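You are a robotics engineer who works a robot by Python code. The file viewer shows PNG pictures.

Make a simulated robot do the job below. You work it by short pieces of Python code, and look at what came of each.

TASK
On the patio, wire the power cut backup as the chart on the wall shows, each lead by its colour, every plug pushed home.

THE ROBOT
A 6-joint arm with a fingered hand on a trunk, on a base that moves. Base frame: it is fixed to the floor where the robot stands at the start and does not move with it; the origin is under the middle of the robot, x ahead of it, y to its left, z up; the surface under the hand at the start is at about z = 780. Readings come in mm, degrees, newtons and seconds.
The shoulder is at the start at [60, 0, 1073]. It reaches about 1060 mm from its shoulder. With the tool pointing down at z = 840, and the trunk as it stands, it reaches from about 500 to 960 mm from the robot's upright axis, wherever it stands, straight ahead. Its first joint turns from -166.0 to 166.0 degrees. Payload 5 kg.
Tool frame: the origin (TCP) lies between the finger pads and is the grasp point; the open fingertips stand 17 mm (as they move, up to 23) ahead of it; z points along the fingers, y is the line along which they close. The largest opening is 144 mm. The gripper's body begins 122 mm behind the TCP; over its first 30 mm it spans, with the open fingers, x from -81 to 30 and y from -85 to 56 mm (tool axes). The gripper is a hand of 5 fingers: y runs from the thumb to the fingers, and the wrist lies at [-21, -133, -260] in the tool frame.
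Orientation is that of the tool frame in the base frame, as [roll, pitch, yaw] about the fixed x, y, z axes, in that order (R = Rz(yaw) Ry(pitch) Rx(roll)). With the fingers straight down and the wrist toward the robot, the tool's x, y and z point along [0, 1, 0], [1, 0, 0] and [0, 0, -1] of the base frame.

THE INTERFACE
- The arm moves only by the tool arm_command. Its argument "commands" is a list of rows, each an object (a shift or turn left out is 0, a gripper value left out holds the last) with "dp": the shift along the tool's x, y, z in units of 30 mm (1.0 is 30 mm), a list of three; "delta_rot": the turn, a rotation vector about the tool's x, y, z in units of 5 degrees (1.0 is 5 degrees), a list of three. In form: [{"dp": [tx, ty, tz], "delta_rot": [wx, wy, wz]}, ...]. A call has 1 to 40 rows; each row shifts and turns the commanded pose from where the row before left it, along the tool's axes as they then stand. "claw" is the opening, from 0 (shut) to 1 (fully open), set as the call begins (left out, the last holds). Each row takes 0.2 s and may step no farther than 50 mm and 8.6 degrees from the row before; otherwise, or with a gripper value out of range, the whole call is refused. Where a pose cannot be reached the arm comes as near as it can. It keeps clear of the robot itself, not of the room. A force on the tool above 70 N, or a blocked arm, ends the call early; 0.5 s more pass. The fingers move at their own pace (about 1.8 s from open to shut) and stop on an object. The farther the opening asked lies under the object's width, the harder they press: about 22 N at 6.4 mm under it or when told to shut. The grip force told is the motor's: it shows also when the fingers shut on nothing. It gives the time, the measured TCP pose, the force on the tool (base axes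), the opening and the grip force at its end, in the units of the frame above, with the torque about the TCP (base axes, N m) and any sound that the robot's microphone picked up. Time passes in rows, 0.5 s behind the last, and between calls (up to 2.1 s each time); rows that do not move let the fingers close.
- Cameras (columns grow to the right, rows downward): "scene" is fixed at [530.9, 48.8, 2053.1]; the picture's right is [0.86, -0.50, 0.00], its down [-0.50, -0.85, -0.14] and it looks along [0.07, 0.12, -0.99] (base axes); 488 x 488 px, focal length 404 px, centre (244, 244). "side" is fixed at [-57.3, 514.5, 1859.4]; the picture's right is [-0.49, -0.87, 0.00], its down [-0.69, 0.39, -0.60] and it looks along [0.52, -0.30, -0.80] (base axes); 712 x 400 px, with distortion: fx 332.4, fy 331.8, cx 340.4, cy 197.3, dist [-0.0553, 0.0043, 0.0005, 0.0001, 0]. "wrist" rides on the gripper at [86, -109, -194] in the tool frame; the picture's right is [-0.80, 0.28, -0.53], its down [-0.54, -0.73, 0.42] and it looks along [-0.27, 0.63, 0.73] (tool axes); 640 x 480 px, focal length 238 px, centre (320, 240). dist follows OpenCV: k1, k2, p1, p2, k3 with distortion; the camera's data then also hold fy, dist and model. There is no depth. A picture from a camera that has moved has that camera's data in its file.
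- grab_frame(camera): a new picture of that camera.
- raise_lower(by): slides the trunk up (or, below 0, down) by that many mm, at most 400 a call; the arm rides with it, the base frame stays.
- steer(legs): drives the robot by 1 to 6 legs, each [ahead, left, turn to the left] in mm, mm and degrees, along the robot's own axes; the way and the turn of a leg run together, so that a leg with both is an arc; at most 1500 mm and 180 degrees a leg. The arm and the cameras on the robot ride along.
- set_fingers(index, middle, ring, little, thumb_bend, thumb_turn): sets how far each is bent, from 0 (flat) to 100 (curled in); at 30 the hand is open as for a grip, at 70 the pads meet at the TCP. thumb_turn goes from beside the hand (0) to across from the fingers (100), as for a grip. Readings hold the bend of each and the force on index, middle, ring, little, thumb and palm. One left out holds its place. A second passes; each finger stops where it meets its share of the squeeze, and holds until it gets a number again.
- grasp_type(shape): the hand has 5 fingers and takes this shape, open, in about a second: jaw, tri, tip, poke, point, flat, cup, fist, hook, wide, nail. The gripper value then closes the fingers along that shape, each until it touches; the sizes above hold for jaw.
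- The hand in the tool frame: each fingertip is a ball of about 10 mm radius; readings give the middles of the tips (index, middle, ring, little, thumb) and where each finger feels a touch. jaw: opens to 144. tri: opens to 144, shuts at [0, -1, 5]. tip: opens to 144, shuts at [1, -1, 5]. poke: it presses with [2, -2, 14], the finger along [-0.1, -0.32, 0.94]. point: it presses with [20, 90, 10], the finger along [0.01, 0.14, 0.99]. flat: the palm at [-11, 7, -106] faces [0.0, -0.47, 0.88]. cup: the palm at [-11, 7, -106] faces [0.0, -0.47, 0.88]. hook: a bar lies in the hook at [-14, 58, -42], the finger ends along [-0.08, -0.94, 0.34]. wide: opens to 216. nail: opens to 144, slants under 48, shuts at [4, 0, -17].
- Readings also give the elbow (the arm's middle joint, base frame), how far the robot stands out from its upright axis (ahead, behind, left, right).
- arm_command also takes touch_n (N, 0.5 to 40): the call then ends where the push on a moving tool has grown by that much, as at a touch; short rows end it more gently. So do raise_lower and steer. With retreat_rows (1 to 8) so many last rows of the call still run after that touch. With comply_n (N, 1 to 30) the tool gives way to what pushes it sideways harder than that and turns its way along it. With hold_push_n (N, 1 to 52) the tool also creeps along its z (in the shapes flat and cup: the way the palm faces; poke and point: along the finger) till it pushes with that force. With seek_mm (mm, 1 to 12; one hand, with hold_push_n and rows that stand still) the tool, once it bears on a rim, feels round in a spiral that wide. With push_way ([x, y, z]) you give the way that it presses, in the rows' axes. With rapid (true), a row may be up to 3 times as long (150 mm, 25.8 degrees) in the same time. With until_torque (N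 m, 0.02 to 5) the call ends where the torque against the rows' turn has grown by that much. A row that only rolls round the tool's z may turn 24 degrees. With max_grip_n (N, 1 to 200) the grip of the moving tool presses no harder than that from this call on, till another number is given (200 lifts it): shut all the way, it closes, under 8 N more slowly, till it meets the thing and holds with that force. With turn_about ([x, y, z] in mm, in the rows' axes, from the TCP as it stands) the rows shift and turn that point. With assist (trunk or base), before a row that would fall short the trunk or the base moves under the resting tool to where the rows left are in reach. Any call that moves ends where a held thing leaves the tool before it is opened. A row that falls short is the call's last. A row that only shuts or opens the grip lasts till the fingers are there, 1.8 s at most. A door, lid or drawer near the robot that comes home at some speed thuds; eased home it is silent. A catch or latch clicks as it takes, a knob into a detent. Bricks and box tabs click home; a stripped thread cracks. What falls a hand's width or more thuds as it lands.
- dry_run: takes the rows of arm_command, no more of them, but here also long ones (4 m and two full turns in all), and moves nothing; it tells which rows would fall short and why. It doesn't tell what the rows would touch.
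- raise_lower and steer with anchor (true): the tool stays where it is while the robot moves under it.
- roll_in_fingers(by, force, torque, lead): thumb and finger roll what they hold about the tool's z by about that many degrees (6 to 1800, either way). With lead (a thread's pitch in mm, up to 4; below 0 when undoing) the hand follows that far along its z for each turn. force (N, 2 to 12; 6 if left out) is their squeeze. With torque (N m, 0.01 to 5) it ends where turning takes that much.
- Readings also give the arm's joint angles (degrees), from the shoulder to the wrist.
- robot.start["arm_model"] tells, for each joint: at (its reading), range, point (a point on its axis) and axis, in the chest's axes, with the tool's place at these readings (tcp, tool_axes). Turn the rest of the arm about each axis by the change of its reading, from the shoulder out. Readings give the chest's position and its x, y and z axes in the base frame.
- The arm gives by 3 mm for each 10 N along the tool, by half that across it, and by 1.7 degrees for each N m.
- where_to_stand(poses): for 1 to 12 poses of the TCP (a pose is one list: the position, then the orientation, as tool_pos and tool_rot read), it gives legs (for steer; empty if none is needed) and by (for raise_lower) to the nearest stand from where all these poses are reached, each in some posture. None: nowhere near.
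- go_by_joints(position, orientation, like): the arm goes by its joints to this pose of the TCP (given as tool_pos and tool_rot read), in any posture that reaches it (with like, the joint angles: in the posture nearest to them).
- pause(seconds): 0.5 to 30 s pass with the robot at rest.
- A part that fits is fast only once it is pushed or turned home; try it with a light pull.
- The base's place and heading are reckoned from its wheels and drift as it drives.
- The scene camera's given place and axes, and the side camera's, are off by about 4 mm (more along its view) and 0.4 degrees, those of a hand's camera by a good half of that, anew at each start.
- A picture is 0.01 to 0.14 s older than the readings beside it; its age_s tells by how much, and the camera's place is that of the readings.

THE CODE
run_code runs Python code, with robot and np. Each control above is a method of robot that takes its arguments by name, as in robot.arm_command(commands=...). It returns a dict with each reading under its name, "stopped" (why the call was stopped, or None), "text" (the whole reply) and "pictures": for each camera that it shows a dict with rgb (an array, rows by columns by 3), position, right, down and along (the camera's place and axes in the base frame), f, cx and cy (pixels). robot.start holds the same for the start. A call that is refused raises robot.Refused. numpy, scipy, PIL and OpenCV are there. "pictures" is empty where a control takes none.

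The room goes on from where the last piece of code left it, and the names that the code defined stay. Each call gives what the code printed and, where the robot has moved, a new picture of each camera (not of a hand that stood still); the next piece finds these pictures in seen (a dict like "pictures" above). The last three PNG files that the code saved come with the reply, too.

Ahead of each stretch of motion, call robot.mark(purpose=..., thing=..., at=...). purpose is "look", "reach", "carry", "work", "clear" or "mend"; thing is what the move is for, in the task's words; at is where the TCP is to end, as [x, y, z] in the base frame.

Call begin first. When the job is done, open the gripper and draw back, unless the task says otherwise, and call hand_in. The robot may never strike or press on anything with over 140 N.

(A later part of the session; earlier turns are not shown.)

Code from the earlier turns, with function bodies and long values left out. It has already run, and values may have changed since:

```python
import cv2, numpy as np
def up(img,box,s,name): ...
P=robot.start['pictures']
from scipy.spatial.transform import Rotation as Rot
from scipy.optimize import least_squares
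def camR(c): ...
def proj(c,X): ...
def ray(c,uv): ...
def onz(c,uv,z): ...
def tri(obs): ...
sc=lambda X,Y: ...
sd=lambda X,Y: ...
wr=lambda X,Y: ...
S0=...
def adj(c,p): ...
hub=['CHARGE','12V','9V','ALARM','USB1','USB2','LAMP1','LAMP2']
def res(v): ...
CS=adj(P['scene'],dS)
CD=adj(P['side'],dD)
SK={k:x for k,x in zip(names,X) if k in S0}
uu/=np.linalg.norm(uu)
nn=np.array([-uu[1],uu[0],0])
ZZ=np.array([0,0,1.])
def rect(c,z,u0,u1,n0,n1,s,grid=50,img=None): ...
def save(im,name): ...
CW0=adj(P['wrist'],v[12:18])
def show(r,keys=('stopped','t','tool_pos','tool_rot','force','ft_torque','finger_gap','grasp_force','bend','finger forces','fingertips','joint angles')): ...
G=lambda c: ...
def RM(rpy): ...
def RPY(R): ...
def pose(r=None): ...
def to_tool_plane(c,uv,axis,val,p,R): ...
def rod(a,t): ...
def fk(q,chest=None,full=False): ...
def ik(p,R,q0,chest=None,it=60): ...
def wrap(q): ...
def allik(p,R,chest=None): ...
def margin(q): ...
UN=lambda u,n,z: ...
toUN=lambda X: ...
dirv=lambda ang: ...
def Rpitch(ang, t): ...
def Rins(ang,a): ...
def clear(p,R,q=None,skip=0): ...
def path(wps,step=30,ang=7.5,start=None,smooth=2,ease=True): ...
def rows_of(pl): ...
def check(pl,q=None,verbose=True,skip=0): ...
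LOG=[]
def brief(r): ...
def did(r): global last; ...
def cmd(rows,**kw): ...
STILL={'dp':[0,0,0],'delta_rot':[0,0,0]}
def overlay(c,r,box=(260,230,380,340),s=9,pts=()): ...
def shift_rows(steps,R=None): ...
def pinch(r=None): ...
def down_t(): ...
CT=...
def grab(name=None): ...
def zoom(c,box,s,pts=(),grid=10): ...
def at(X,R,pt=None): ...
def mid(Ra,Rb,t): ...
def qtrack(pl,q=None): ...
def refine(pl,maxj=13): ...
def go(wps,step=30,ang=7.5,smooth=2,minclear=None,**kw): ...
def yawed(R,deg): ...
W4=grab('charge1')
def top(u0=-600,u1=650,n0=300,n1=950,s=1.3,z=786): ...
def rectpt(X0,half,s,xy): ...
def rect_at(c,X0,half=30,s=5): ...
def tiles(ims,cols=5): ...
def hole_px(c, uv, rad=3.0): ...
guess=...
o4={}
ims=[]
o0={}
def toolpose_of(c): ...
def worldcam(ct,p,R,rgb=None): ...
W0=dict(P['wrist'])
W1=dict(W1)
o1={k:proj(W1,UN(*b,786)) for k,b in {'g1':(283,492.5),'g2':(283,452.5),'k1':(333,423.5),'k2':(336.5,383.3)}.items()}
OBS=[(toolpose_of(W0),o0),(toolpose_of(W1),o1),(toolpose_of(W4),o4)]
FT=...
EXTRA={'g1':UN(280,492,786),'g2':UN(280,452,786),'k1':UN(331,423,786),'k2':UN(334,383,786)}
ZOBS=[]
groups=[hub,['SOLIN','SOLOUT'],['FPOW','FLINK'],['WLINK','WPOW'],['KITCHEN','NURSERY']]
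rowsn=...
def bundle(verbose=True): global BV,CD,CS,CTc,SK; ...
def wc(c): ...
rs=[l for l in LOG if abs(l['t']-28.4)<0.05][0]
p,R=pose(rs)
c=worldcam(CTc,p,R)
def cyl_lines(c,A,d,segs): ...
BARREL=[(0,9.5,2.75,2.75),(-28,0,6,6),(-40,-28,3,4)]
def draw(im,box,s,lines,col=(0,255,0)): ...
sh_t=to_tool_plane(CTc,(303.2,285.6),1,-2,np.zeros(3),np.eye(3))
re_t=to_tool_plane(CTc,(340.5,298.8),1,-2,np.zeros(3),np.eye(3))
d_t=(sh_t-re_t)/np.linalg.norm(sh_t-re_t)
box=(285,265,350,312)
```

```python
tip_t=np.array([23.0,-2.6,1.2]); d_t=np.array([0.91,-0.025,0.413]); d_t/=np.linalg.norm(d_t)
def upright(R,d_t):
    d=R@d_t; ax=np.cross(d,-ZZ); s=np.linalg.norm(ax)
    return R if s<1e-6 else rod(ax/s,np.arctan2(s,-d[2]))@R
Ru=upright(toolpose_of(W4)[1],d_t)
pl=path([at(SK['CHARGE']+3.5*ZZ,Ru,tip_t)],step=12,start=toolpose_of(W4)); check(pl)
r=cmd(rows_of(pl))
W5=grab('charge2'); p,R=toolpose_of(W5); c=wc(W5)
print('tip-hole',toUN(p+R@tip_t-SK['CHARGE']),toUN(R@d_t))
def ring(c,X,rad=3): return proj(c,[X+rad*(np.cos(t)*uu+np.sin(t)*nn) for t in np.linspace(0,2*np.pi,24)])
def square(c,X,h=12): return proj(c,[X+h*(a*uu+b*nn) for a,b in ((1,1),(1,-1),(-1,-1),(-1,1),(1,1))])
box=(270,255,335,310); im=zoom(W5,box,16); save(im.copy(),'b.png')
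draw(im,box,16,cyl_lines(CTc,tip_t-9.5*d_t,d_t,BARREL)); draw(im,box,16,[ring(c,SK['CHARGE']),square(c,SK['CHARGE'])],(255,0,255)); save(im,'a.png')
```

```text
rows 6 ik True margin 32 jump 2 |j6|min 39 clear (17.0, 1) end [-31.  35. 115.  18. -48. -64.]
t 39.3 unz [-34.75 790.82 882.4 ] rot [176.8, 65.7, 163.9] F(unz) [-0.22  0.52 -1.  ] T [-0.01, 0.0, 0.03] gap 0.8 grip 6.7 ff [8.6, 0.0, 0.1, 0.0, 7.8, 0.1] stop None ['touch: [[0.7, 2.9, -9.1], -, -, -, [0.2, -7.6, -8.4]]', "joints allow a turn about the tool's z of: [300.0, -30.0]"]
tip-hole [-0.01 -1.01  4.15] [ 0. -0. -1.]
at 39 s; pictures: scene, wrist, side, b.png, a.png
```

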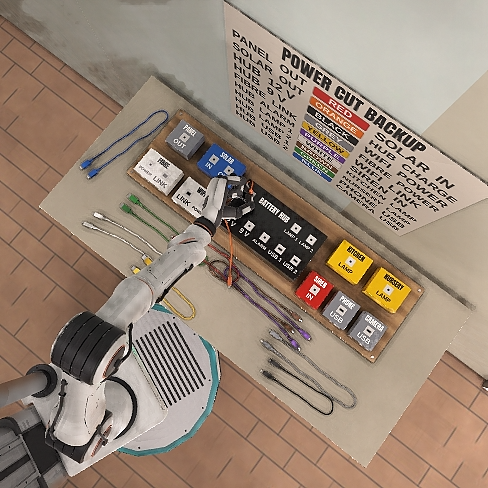

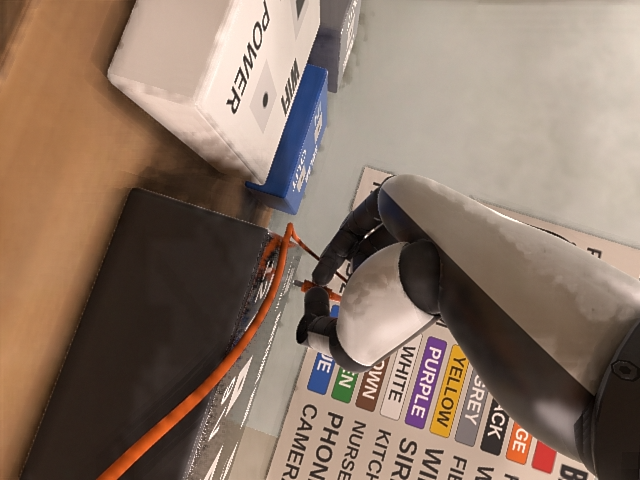

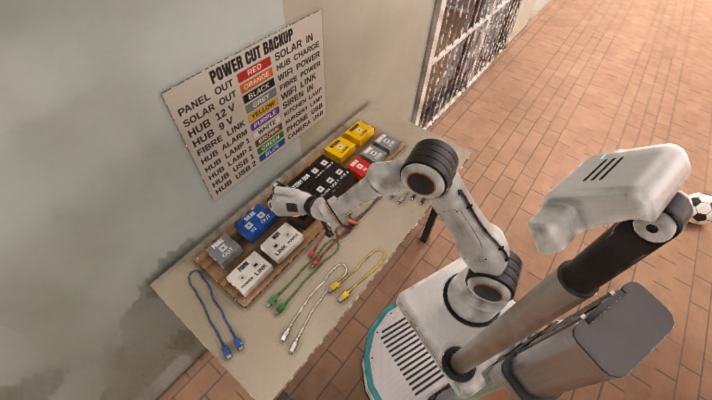

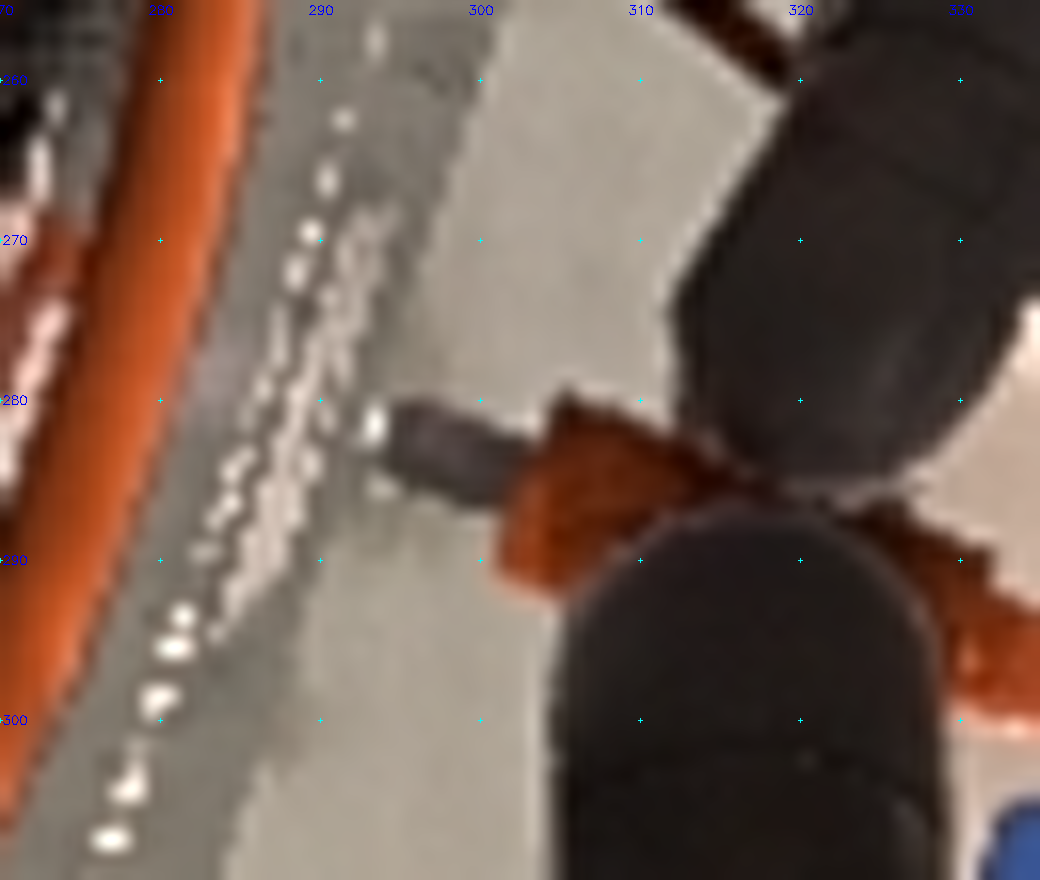

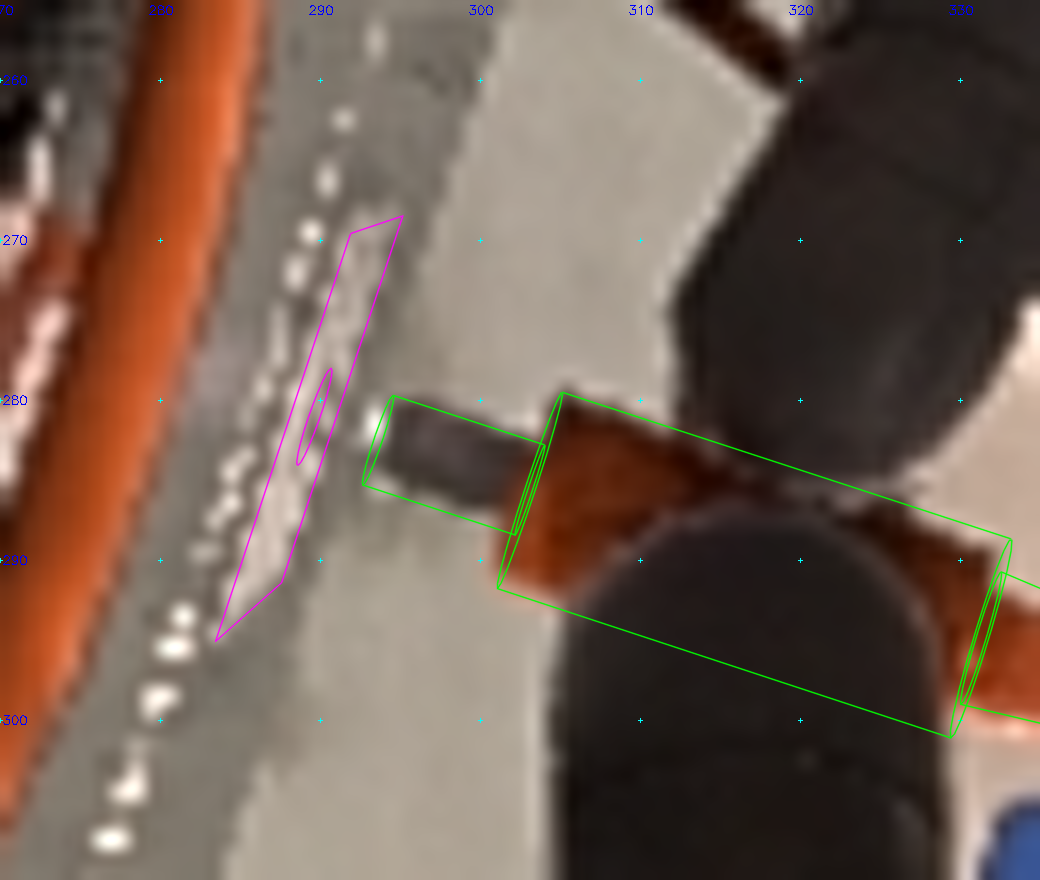

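```python
robot.mark(purpose='work',thing='orange plug into HUB CHARGE',at=(SK['CHARGE']+8*ZZ).round().tolist())
los=SK['CHARGE']-c['position'];los[2]=0;los/=np.linalg.norm(los); lf=np.cross(ZZ,los)
e=0.9*los+0.6*lf
r=cmd(shift_rows([e/2-1.2*ZZ]*2+[-1.0*ZZ]*12),touch_n=3)
def tipinfo(k,c=None):
    p,R=toolpose_of(c) if c else pose(); return toUN(p+R@tip_t-SK[k])
W6=grab(); print(tipinfo('CHARGE',W6))
save(zoom(W6,(275,260,345,310),16),'a.png')
```

```text
t 41.6 unz [-34.27 792.02 876.3 ] rot [176.9, 65.5, 164.0] F(unz) [ 0.48 -0.41  0.2 ] T [-0.01, 0.0, 0.02] gap 0.4 grip 11.6 ff [12.9, 0.1, 0.0, 0.0, 12.2, 0.1] stop stopped in row 9: the force on the tool changed by as much as was asked; the commanded pose now lies on the row's line, as far along as the tool got ['touch: [[1.2, 4.0, -7.5], -, -, -, [-0.2, -6.9, -7.6]]', "joints allow a turn about the tool's z of: [300.0, -30.0]", "stopped in row 9: the force on the tool changed by as much as was asked; the commanded pose now lies on the row's line, as far along as the tool got"]
[ 1.39  0.46 -1.97]
at 42 s; pictures: scene, wrist, side, a.png
```

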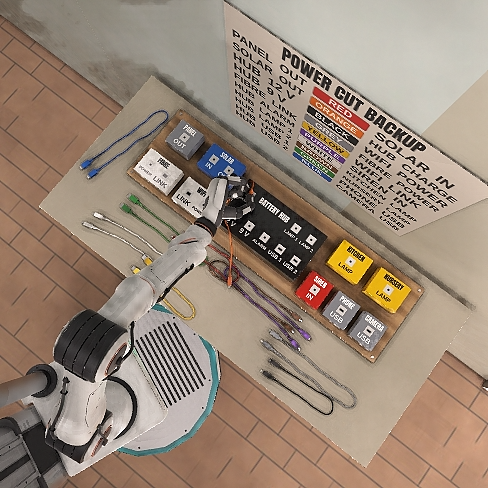

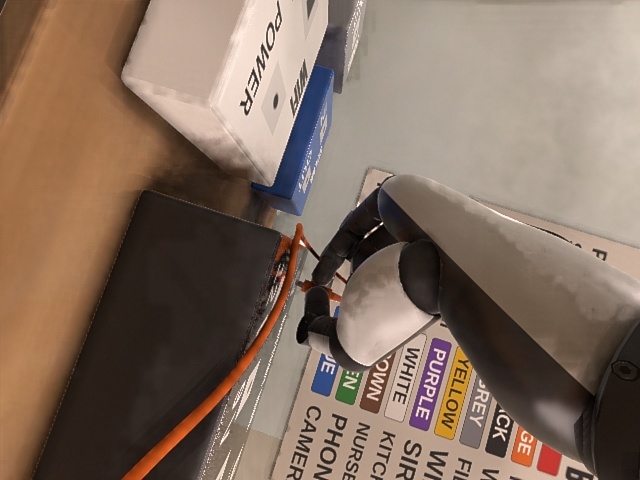

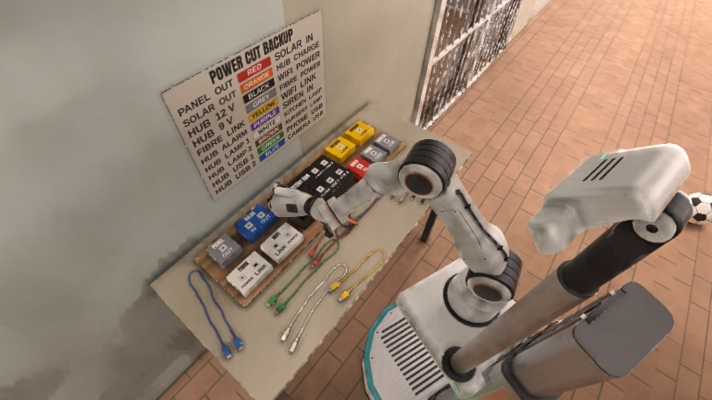

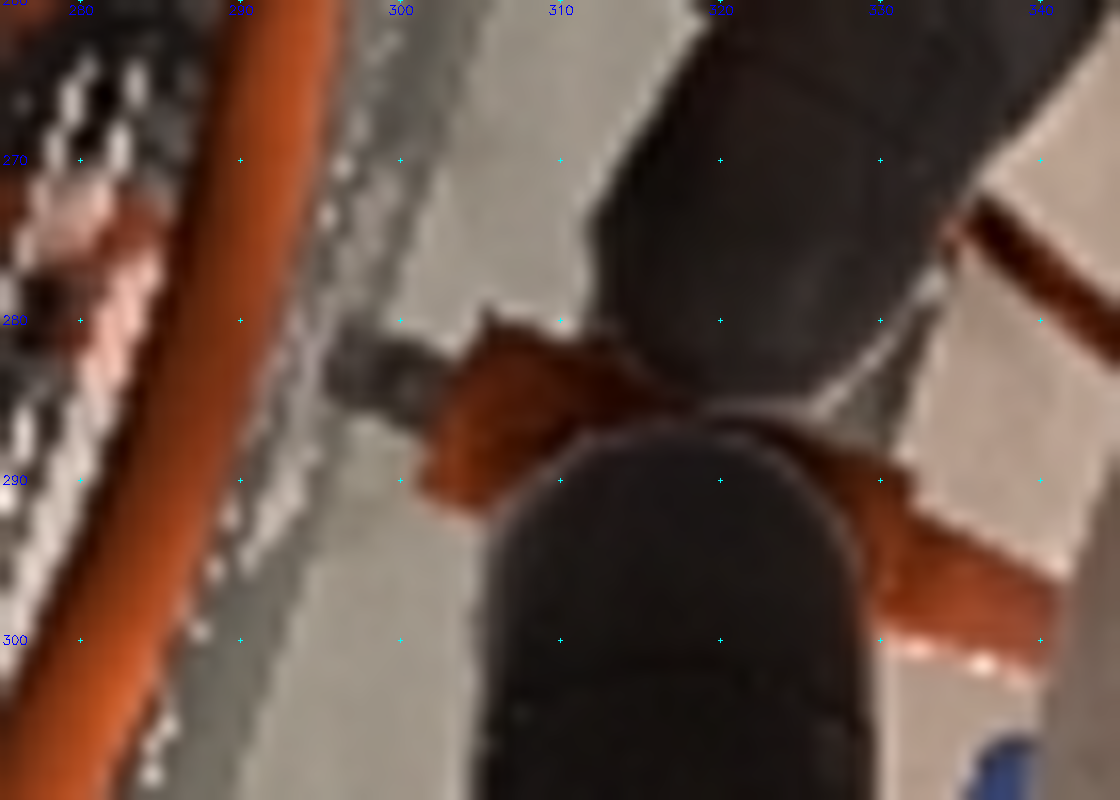

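```python
r=cmd([STILL]*8,hold_push_n=8,push_way=down_t())
W6=grab(); print(tipinfo('CHARGE',W6))
save(zoom(W6,(275,260,345,310),16),'a.png')
```

```text
t 43.3 unz [-36.02 793.04 872.3 ] rot [176.6, 65.7, 163.6] F(unz) [0.57 0.63 6.9 ] T [0.01, 0.06, 0.01] gap 0.5 grip 14.8 ff [14.9, 0.1, 0.0, 0.0, 14.7, 0.0] stop None ['mean force: [-0.06, -0.37, 5.25]', 'touch: [[0.6, 4.2, -7.7], -, -, -, [1.0, -6.5, -6.8]]', "joints allow a turn about the tool's z of: [300.0, -30.0]"]
[ 0.14  1.46 -5.57]
at 43 s; pictures: scene, wrist, side, a.png
```

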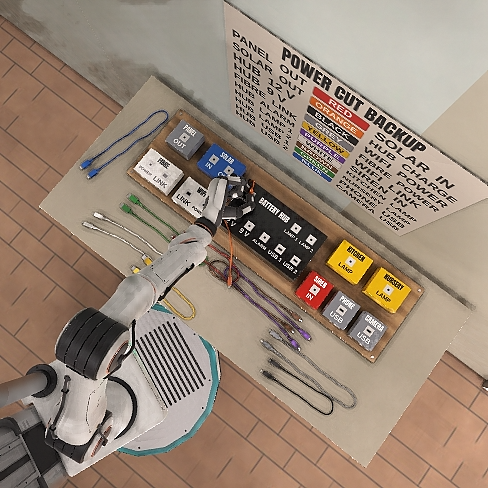

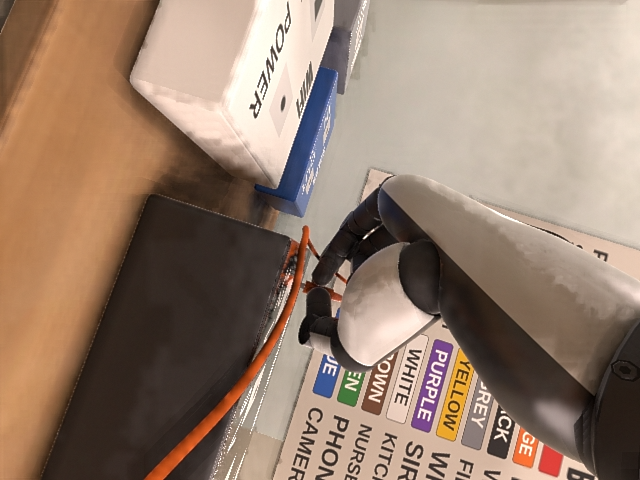

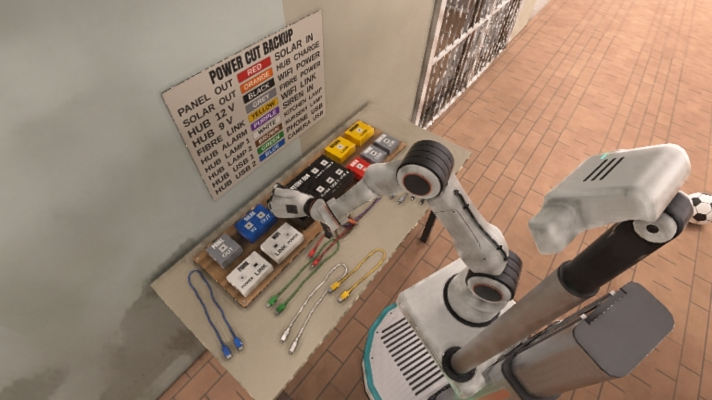

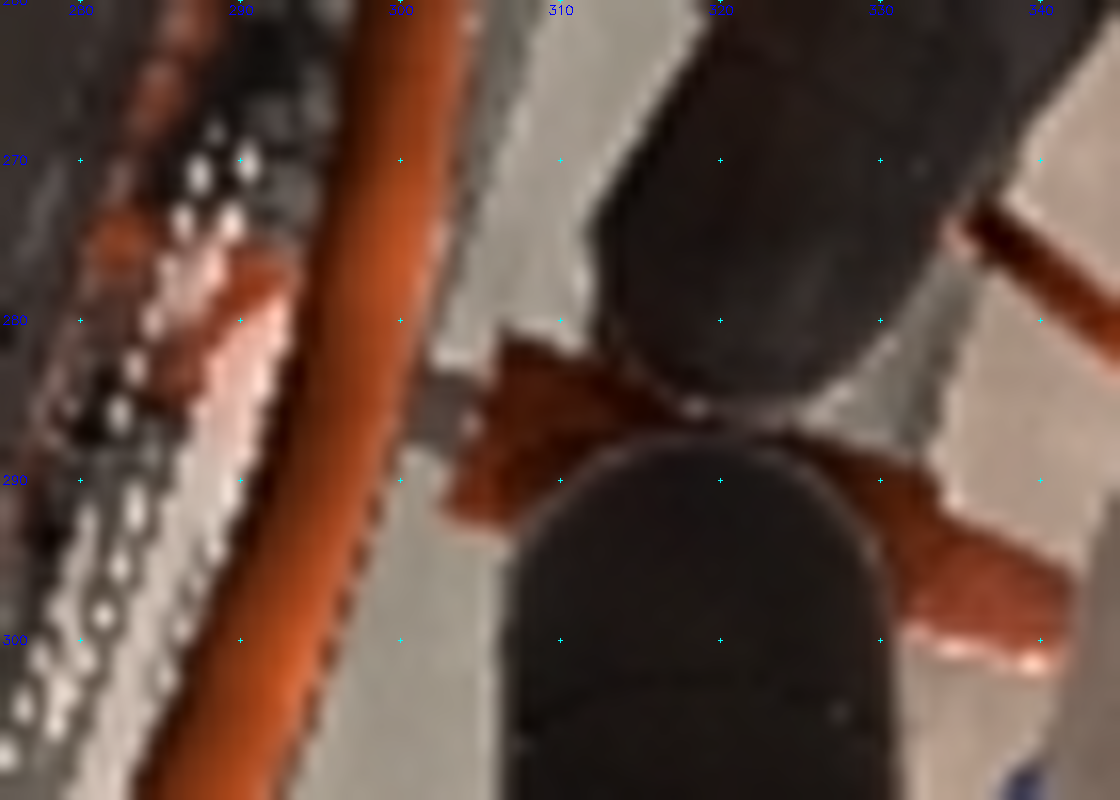

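```python
r=cmd([STILL]*10,hold_push_n=14,push_way=down_t(),claw=0.0,max_grip_n=22)
W6=grab(); print(tipinfo('CHARGE',W6),r['fingertips'])
save(zoom(W6,(275,260,345,310),16),'a.png')
```

```text
t 45.5 unz [-35.8  793.06 869.7 ] rot [176.4, 66.1, 163.5] F(unz) [ 1.7 -2.5 14.3] T [-0.01, 0.08, 0.04] gap 0.1 grip 21.9 ff [22.1, 0.0, 0.0, 0.0, 24.3, 0.1] stop None ['mean force: [-1.4, -1.0, 12.15]', 'touch: [[0.9, 3.7, -6.7], -, -, -, [-0.2, -8.4, -7.2]]', "joints allow a turn about the tool's z of: [300.0, -30.0]"]
[-0.47  1.29 -9.48] [[4.7, 10.7, -15.4], [-11.8, -2.8, -83.9], [-35.3, -6.6, -92.9], [-53.3, -7.9, -100.5], [0.7, -14.7, -17.7]]
at 46 s; pictures: scene, wrist, side, a.png
```

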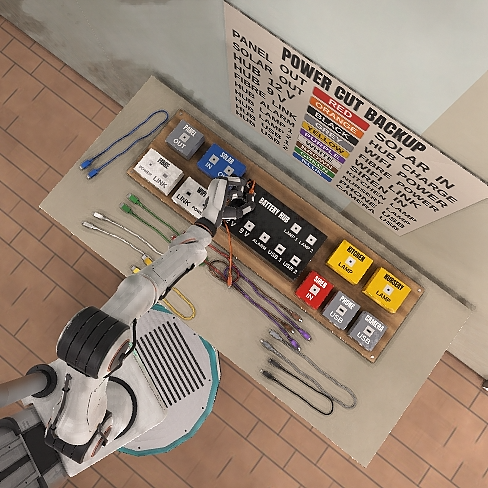

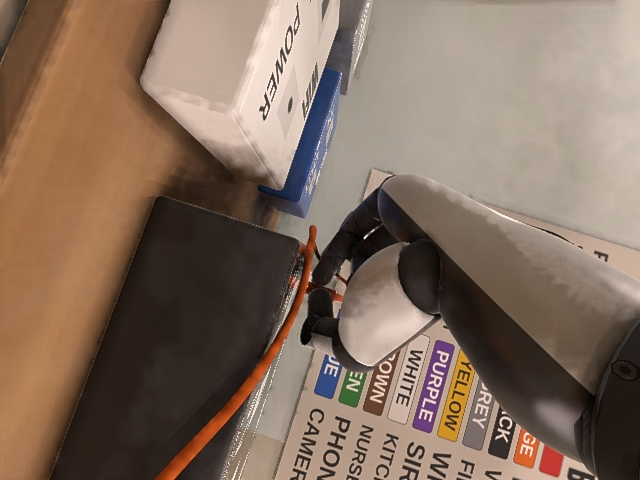

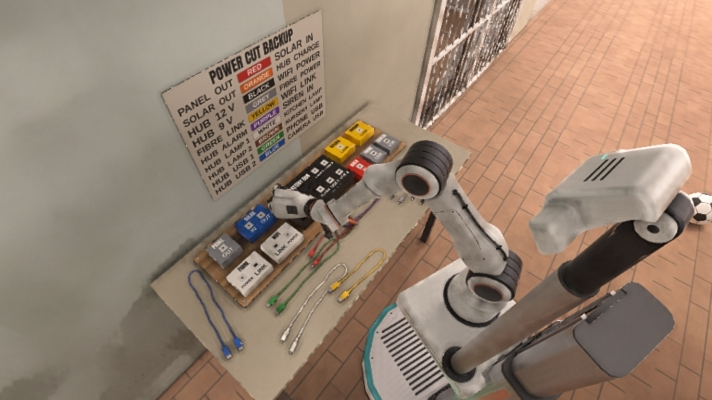

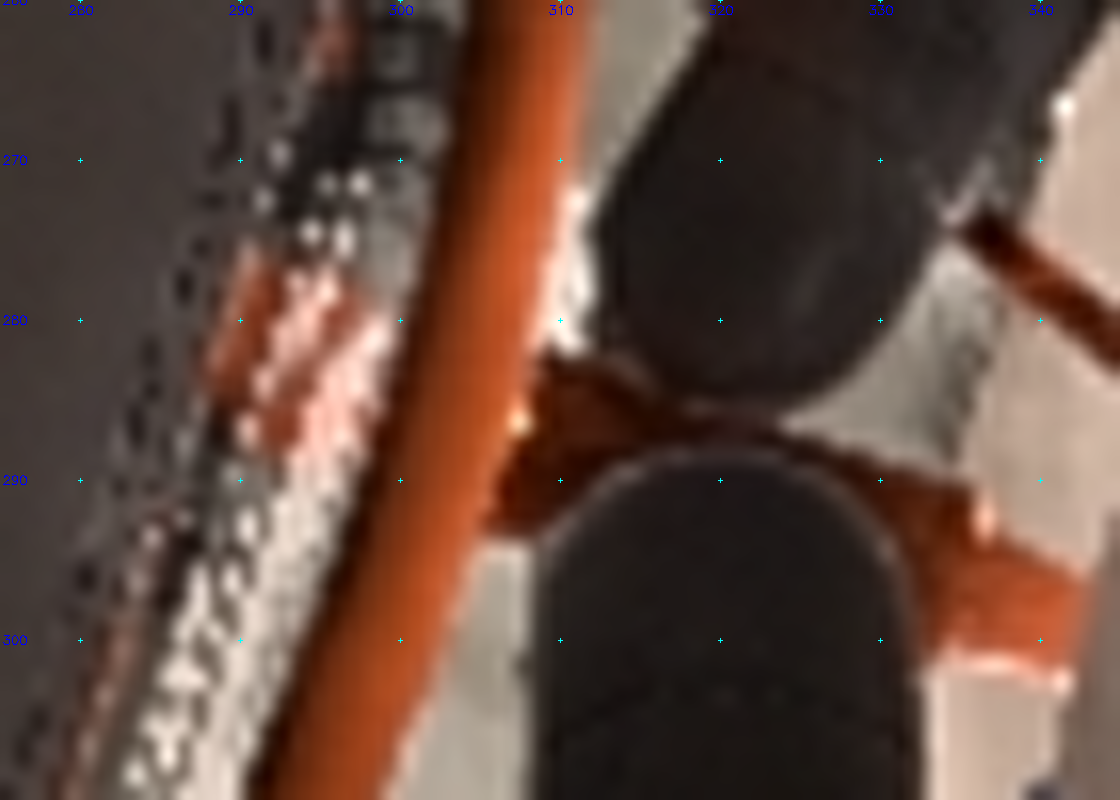

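```python
print(r['text'])
c=wc(W6); p,R=toolpose_of(W6)
box=(280,260,350,312); im=zoom(W6,box,16)
g=W6['rgb'].astype(float)/255; W6b=dict(W6); W6b['rgb']=(255*g**0.55).astype(np.uint8)
im=zoom(W6b,box,16); save(im.copy(),'b.png')
draw(im,box,16,[ring(c,SK['CHARGE']),square(c,SK['CHARGE'])],(255,0,255))
draw(im,box,16,cyl_lines(c,SK['CHARGE']+4.5*ZZ,-ZZ,BARREL)); save(im,'a.png')
up(G('scene')['rgb'],(205,160,285,240),12,'c.png')
```

```text
t: 45.5
tool_pos: [723.8, 326.1, 869.7]
tool_rot: [176.4, 66.1, 163.5]
force: [-1.7, -2.5, 14.3]
mean force: [-1.4, -1.0, 12.15]
ft_torque: [-0.01, 0.08, 0.04]
finger_gap: 0.1
grasp_force: 21.9
shape: nail
bend: [74.0, 100.0, 100.0, 100.0, 54.0, 100.0]
finger forces: [22.1, 0.0, 0.0, 0.0, 24.3, 0.1]
fingertips: [[4.7, 10.7, -15.4], [-11.8, -2.8, -83.9], [-35.3, -6.6, -92.9], [-53.3, -7.9, -100.5], [0.7, -14.7, -17.7]]
touch: [[0.9, 3.7, -6.7], -, -, -, [-0.2, -8.4, -7.2]]
joint angles: [-30.9, 37.4, 0.0, 113.8, 19.0, -50.5, -63.4]
elbow: [270.3, 127.9, 1332.1]
joints allow a turn about the tool's z of: [300.0, -30.0]
trunk travel left (down, up): [-482.0, 108.0]
robot x, y, heading: [-2.1, 0.7, 0.2]
stands out: [729.0, 319.0, 410.0, 319.0]
chest position: [-0.3, -0.2, 1074.8]
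chest axes: [[1.0, -0.0001, 0.0], [0.0001, 1.0, -0.0003], [0.0, 0.0003, 1.0]]
at 46 s; pictures: b.png, a.png, c.png
```

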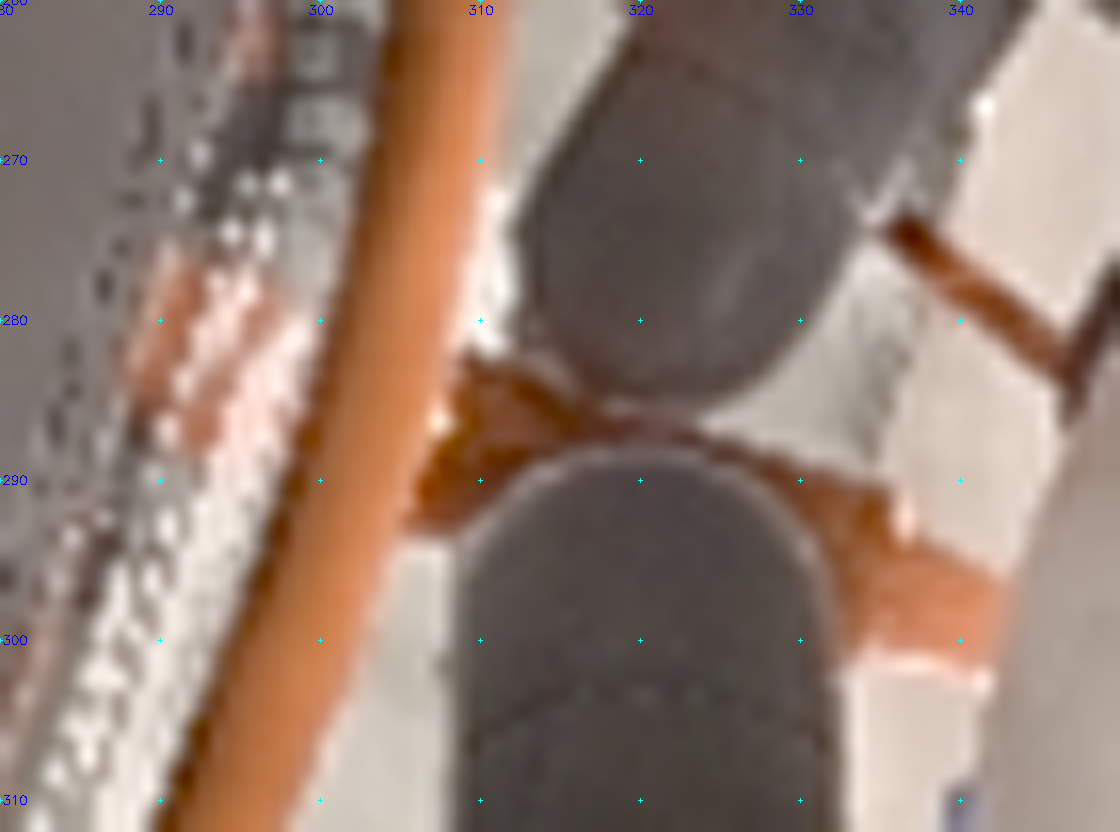

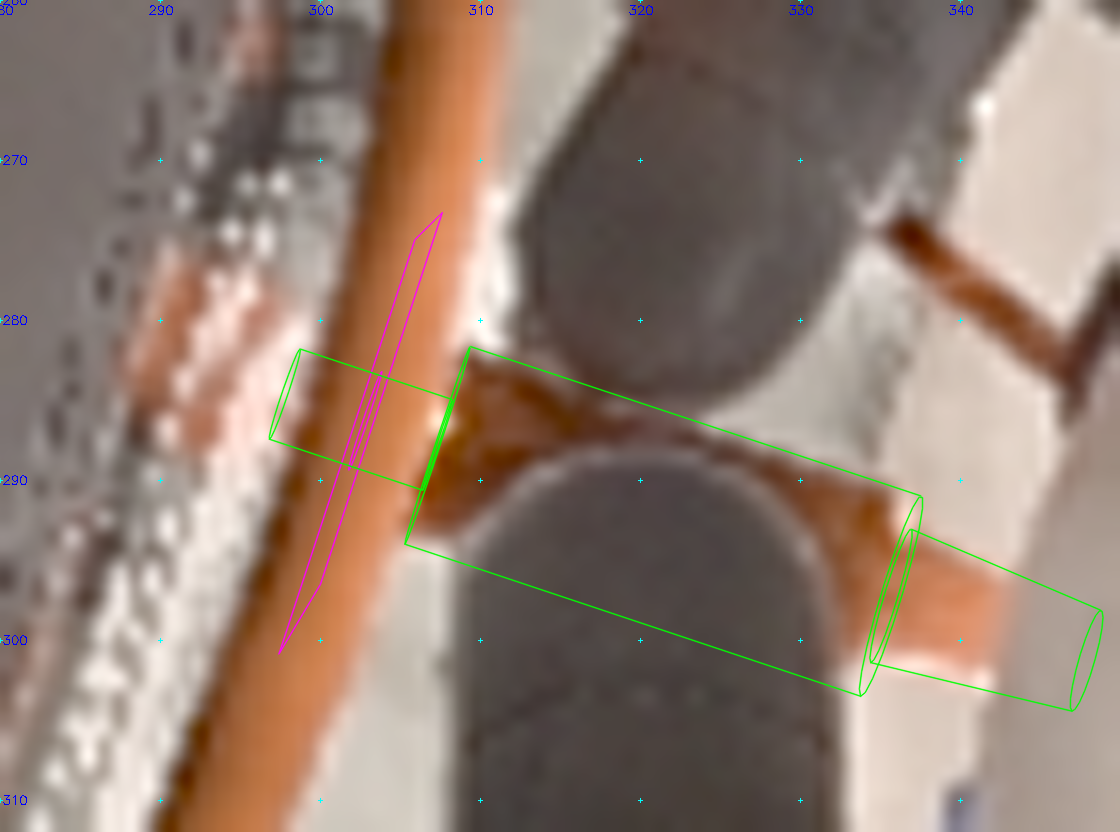

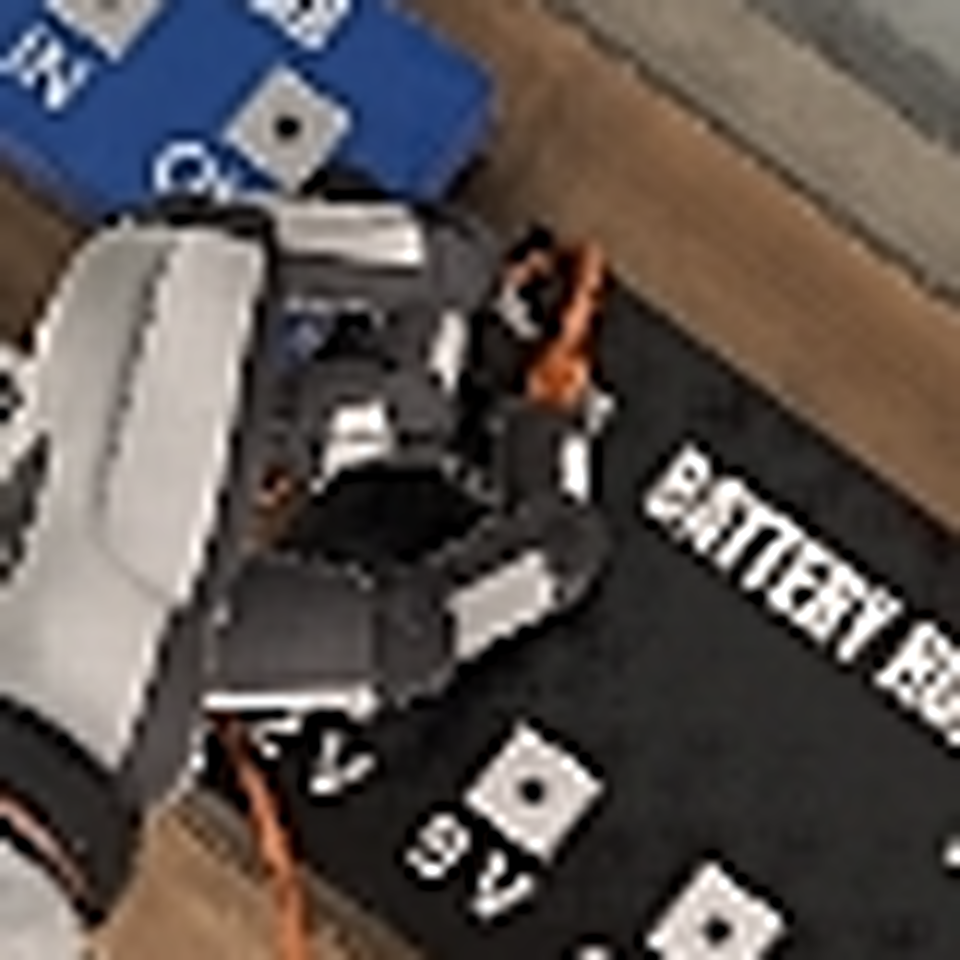

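```python
robot.mark(purpose='mend',thing='orange plug in HUB CHARGE',at=(SK['CHARGE']+18*ZZ).round().tolist())
r=cmd(shift_rows([2*ZZ,2*ZZ]))
hd=dirv(55)
r=cmd(shift_rows([0*ZZ,0*ZZ,3*ZZ,4*ZZ+2*hd,3*ZZ+2.5*hd]),claw=0.13)
W7=grab(); c=wc(W7); p,R=toolpose_of(W7); print(R.T@(SK['CHARGE']+25*ZZ-p),r['fingertips'])
def bright(c,g=0.6):
    d=dict(c); d['rgb']=(255*(c['rgb']/255.)**g).astype(np.uint8); return d
box=(270,255,345,315); im=zoom(bright(W7),box,14); save(im.copy(),'b.png')
draw(im,box,14,[ring(c,SK['CHARGE']),square(c,SK['CHARGE'])],(255,0,255))
draw(im,box,14,cyl_lines(c,SK['CHARGE']+4*ZZ,-ZZ,BARREL)); save(im,'a.png')
```

```text
t 46.1 unz [-35.87 792.88 869.8 ] rot [176.8, 65.8, 163.8] F(unz) [ 2.55 -0.9   6.4 ] T [-0.05, 0.09, 0.01] gap 0.1 grip 21.8 ff [21.3, 0.1, 0.0, 0.0, 24.1, 0.0] stop None ['touch: [[-0.7, 3.9, -5.8], -, -, -, [0.3, -7.6, -8.3]]', "joints allow a turn about the tool's z of: [300.0, -30.0]"]
t 49.4 unz [-31.74 797.04 875.4 ] rot [177.3, 65.6, 164.2] F(unz) [-0.45 -0.04 -0.8 ] T [-0.04, 0.02, 0.0] gap 19.8 grip 0.1 ff [0.0, 0.0, 0.0, 0.0, 0.0, 0.0] stop None ["joints allow a turn about the tool's z of: [300.0, -30.0]"]
[  0.52  -1.55 -16.42] [[4.1, 20.0, -15.5], [-12.0, -5.0, -66.8], [-34.5, -9.9, -78.2], [-52.0, -11.5, -86.7], [2.1, -21.4, -17.5]]
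at 49 s; pictures: scene, wrist, side, b.png, a.png
```

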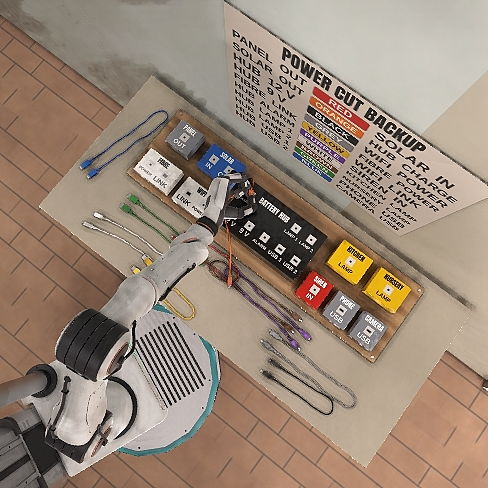

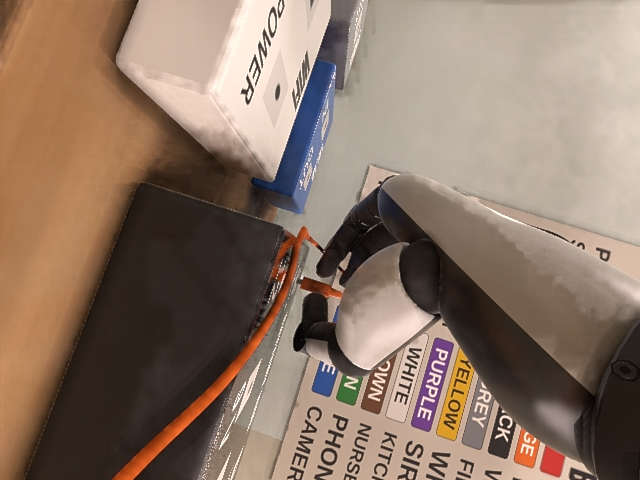

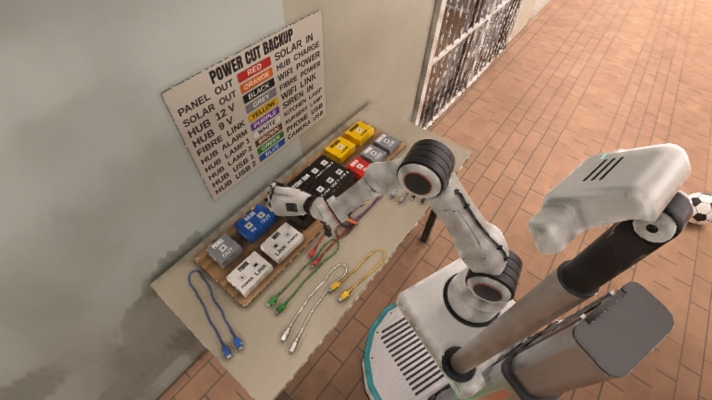

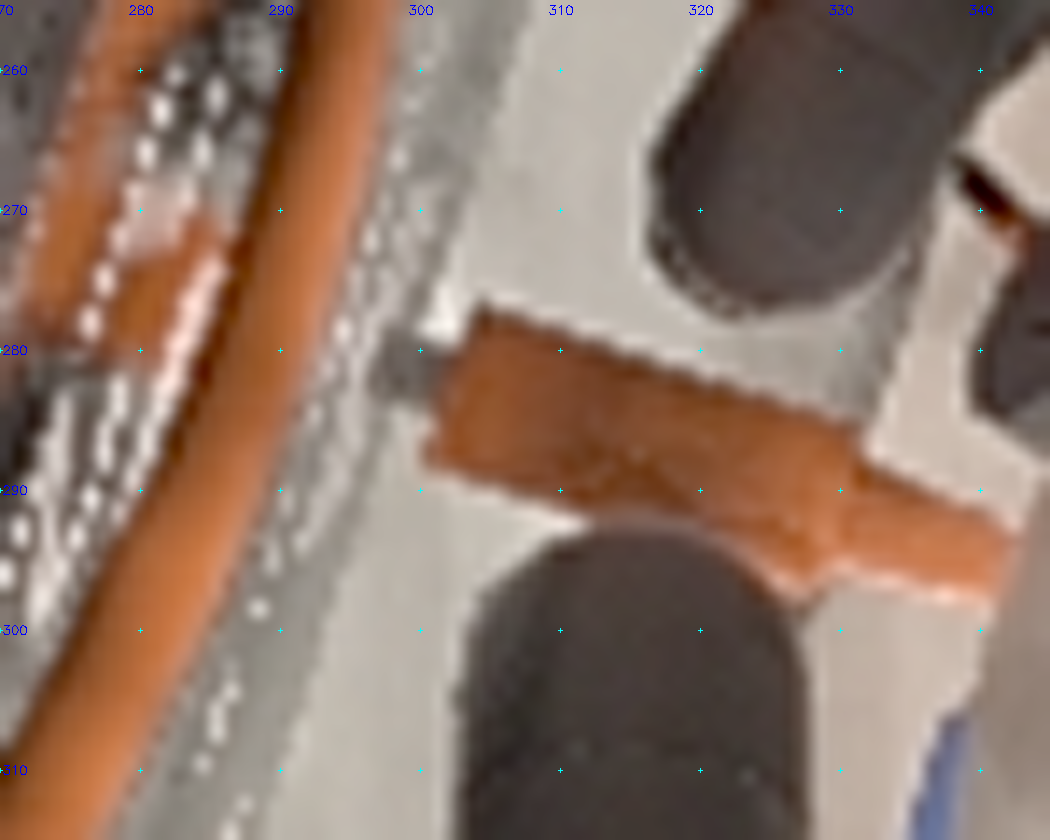

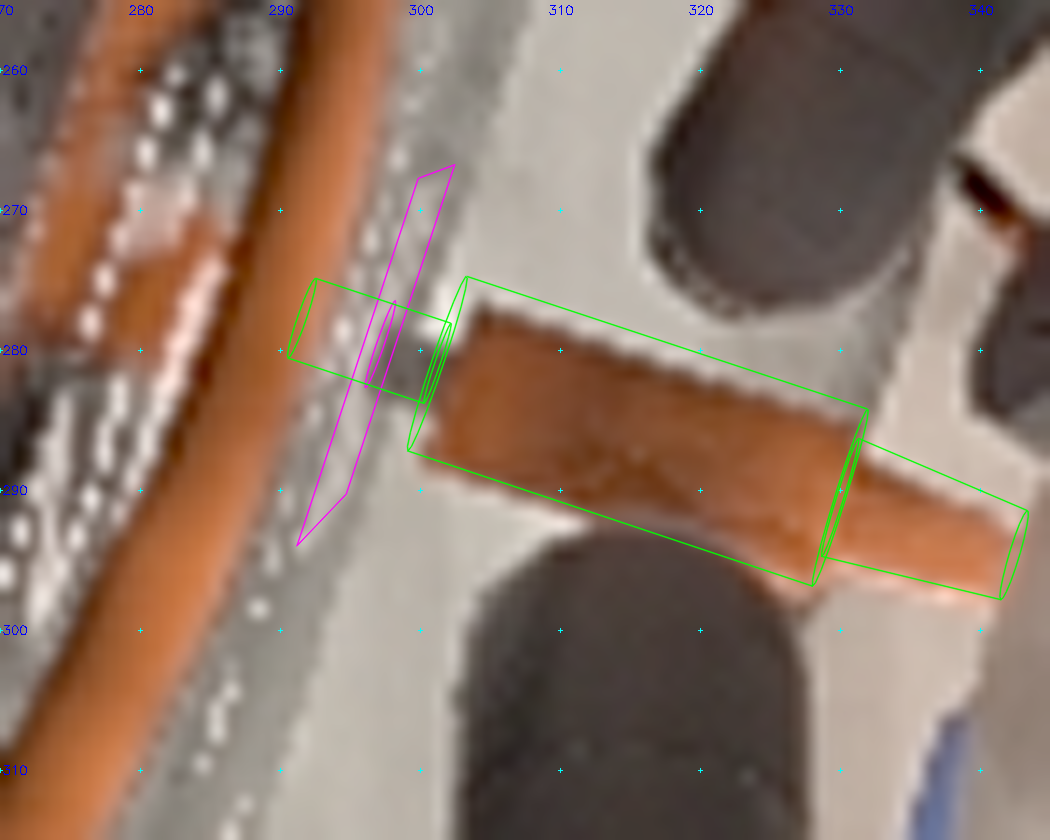

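```python
robot.mark(purpose='work',thing='orange plug into HUB CHARGE',at=(SK['CHARGE']+12*ZZ).round().tolist())
y=pose()[1][:,1]
r=cmd(shift_rows([2*ZZ-0.5*y,2*ZZ-0.5*y])+[STILL]*5,claw=0.0,max_grip_n=30)
Wa=grab()
r=cmd([STILL]*8,hold_push_n=20,push_way=down_t())
W7=grab(); c=wc(W7); print(r['text'])
box=(275,255,350,315); save(zoom(bright(Wa),box,14),'b.png'); im=zoom(bright(W7),box,14)
draw(im,box,14,[square(c,SK['CHARGE'])],(255,0,255))
BARREL=[(0,9.5,2.75,2.75),(-27,0,5.75,5.75),(-39,-27,3,3.8)]
draw(im,box,14,cyl_lines(c,SK['CHARGE'],-ZZ,BARREL[1:2])); save(im,'a.png')
```

```text
t 51.2 unz [-31.01 796.43 878.5 ] rot [176.9, 65.7, 163.8] F(unz) [1.47 0.71 0.8 ] T [-0.01, -0.04, 0.02] gap 3.9 grip 21.5 ff [18.0, 0.0, 0.0, 0.0, 17.8, 0.1] stop None ['mean force: [-0.18, 0.27, 0.16]', 'touch: [[4.3, 4.4, -13.0], -, -, -, [3.2, -5.8, -13.7]]', "joints allow a turn about the tool's z of: [300.0, -30.0]"]
t 52.9 unz [-31.74 797.58 874.1 ] rot [176.2, 65.9, 163.5] F(unz) [ 0.97 -3.51 19.2 ] T [0.06, 0.24, 0.01] gap 4.6 grip 22.5 ff [22.9, 0.0, 0.1, 0.0, 23.0, 0.0] stop None ['mean force: [-1.78, -1.66, 14.39]', 'touch: [[2.2, 3.9, -10.9], -, -, -, [2.1, -6.9, -12.8]]', "joints allow a turn about the tool's z of: [300.0, -30.0]"]
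t: 52.9
tool_pos: [729.5, 324.0, 874.1]
tool_rot: [176.2, 65.9, 163.5]
force: [-2.9, -2.2, 19.2]
mean force: [-1.78, -1.66, 14.39]
ft_torque: [0.06, 0.24, 0.01]
finger_gap: 4.6
grasp_force: 22.5
shape: nail
bend: [74.0, 100.0, 100.0, 100.0, 54.0, 100.0]
finger forces: [22.9, 0.0, 0.1, 0.0, 23.0, 0.0]
fingertips: [[5.7, 10.8, -15.5], [-11.9, -3.6, -83.1], [-35.6, -6.1, -92.5], [-51.7, -7.0, -100.2], [-0.6, -12.9, -19.2]]
touch: [[2.2, 3.9, -10.9], -, -, -, [2.1, -6.9, -12.8]]
joint angles: [-30.3, 37.1, 0.0, 113.3, 17.9, -49.5, -63.3]
elbow: [269.9, 121.9, 1333.0]
joints allow a turn about the tool's z of: [300.0, -30.0]
trunk travel left (down, up): [-482.0, 108.0]
robot x, y, heading: [-2.1, 0.7, 0.2]
stands out: [734.0, 319.0, 408.0, 319.0]
chest position: [-0.6, -0.3, 1074.9]
chest axes: [[1.0, 0.0, 0.0002], [0.0, 1.0, -0.0003], [-0.0002, 0.0003, 1.0]]
at 53 s; pictures: scene, wrist, side, b.png, a.png
```

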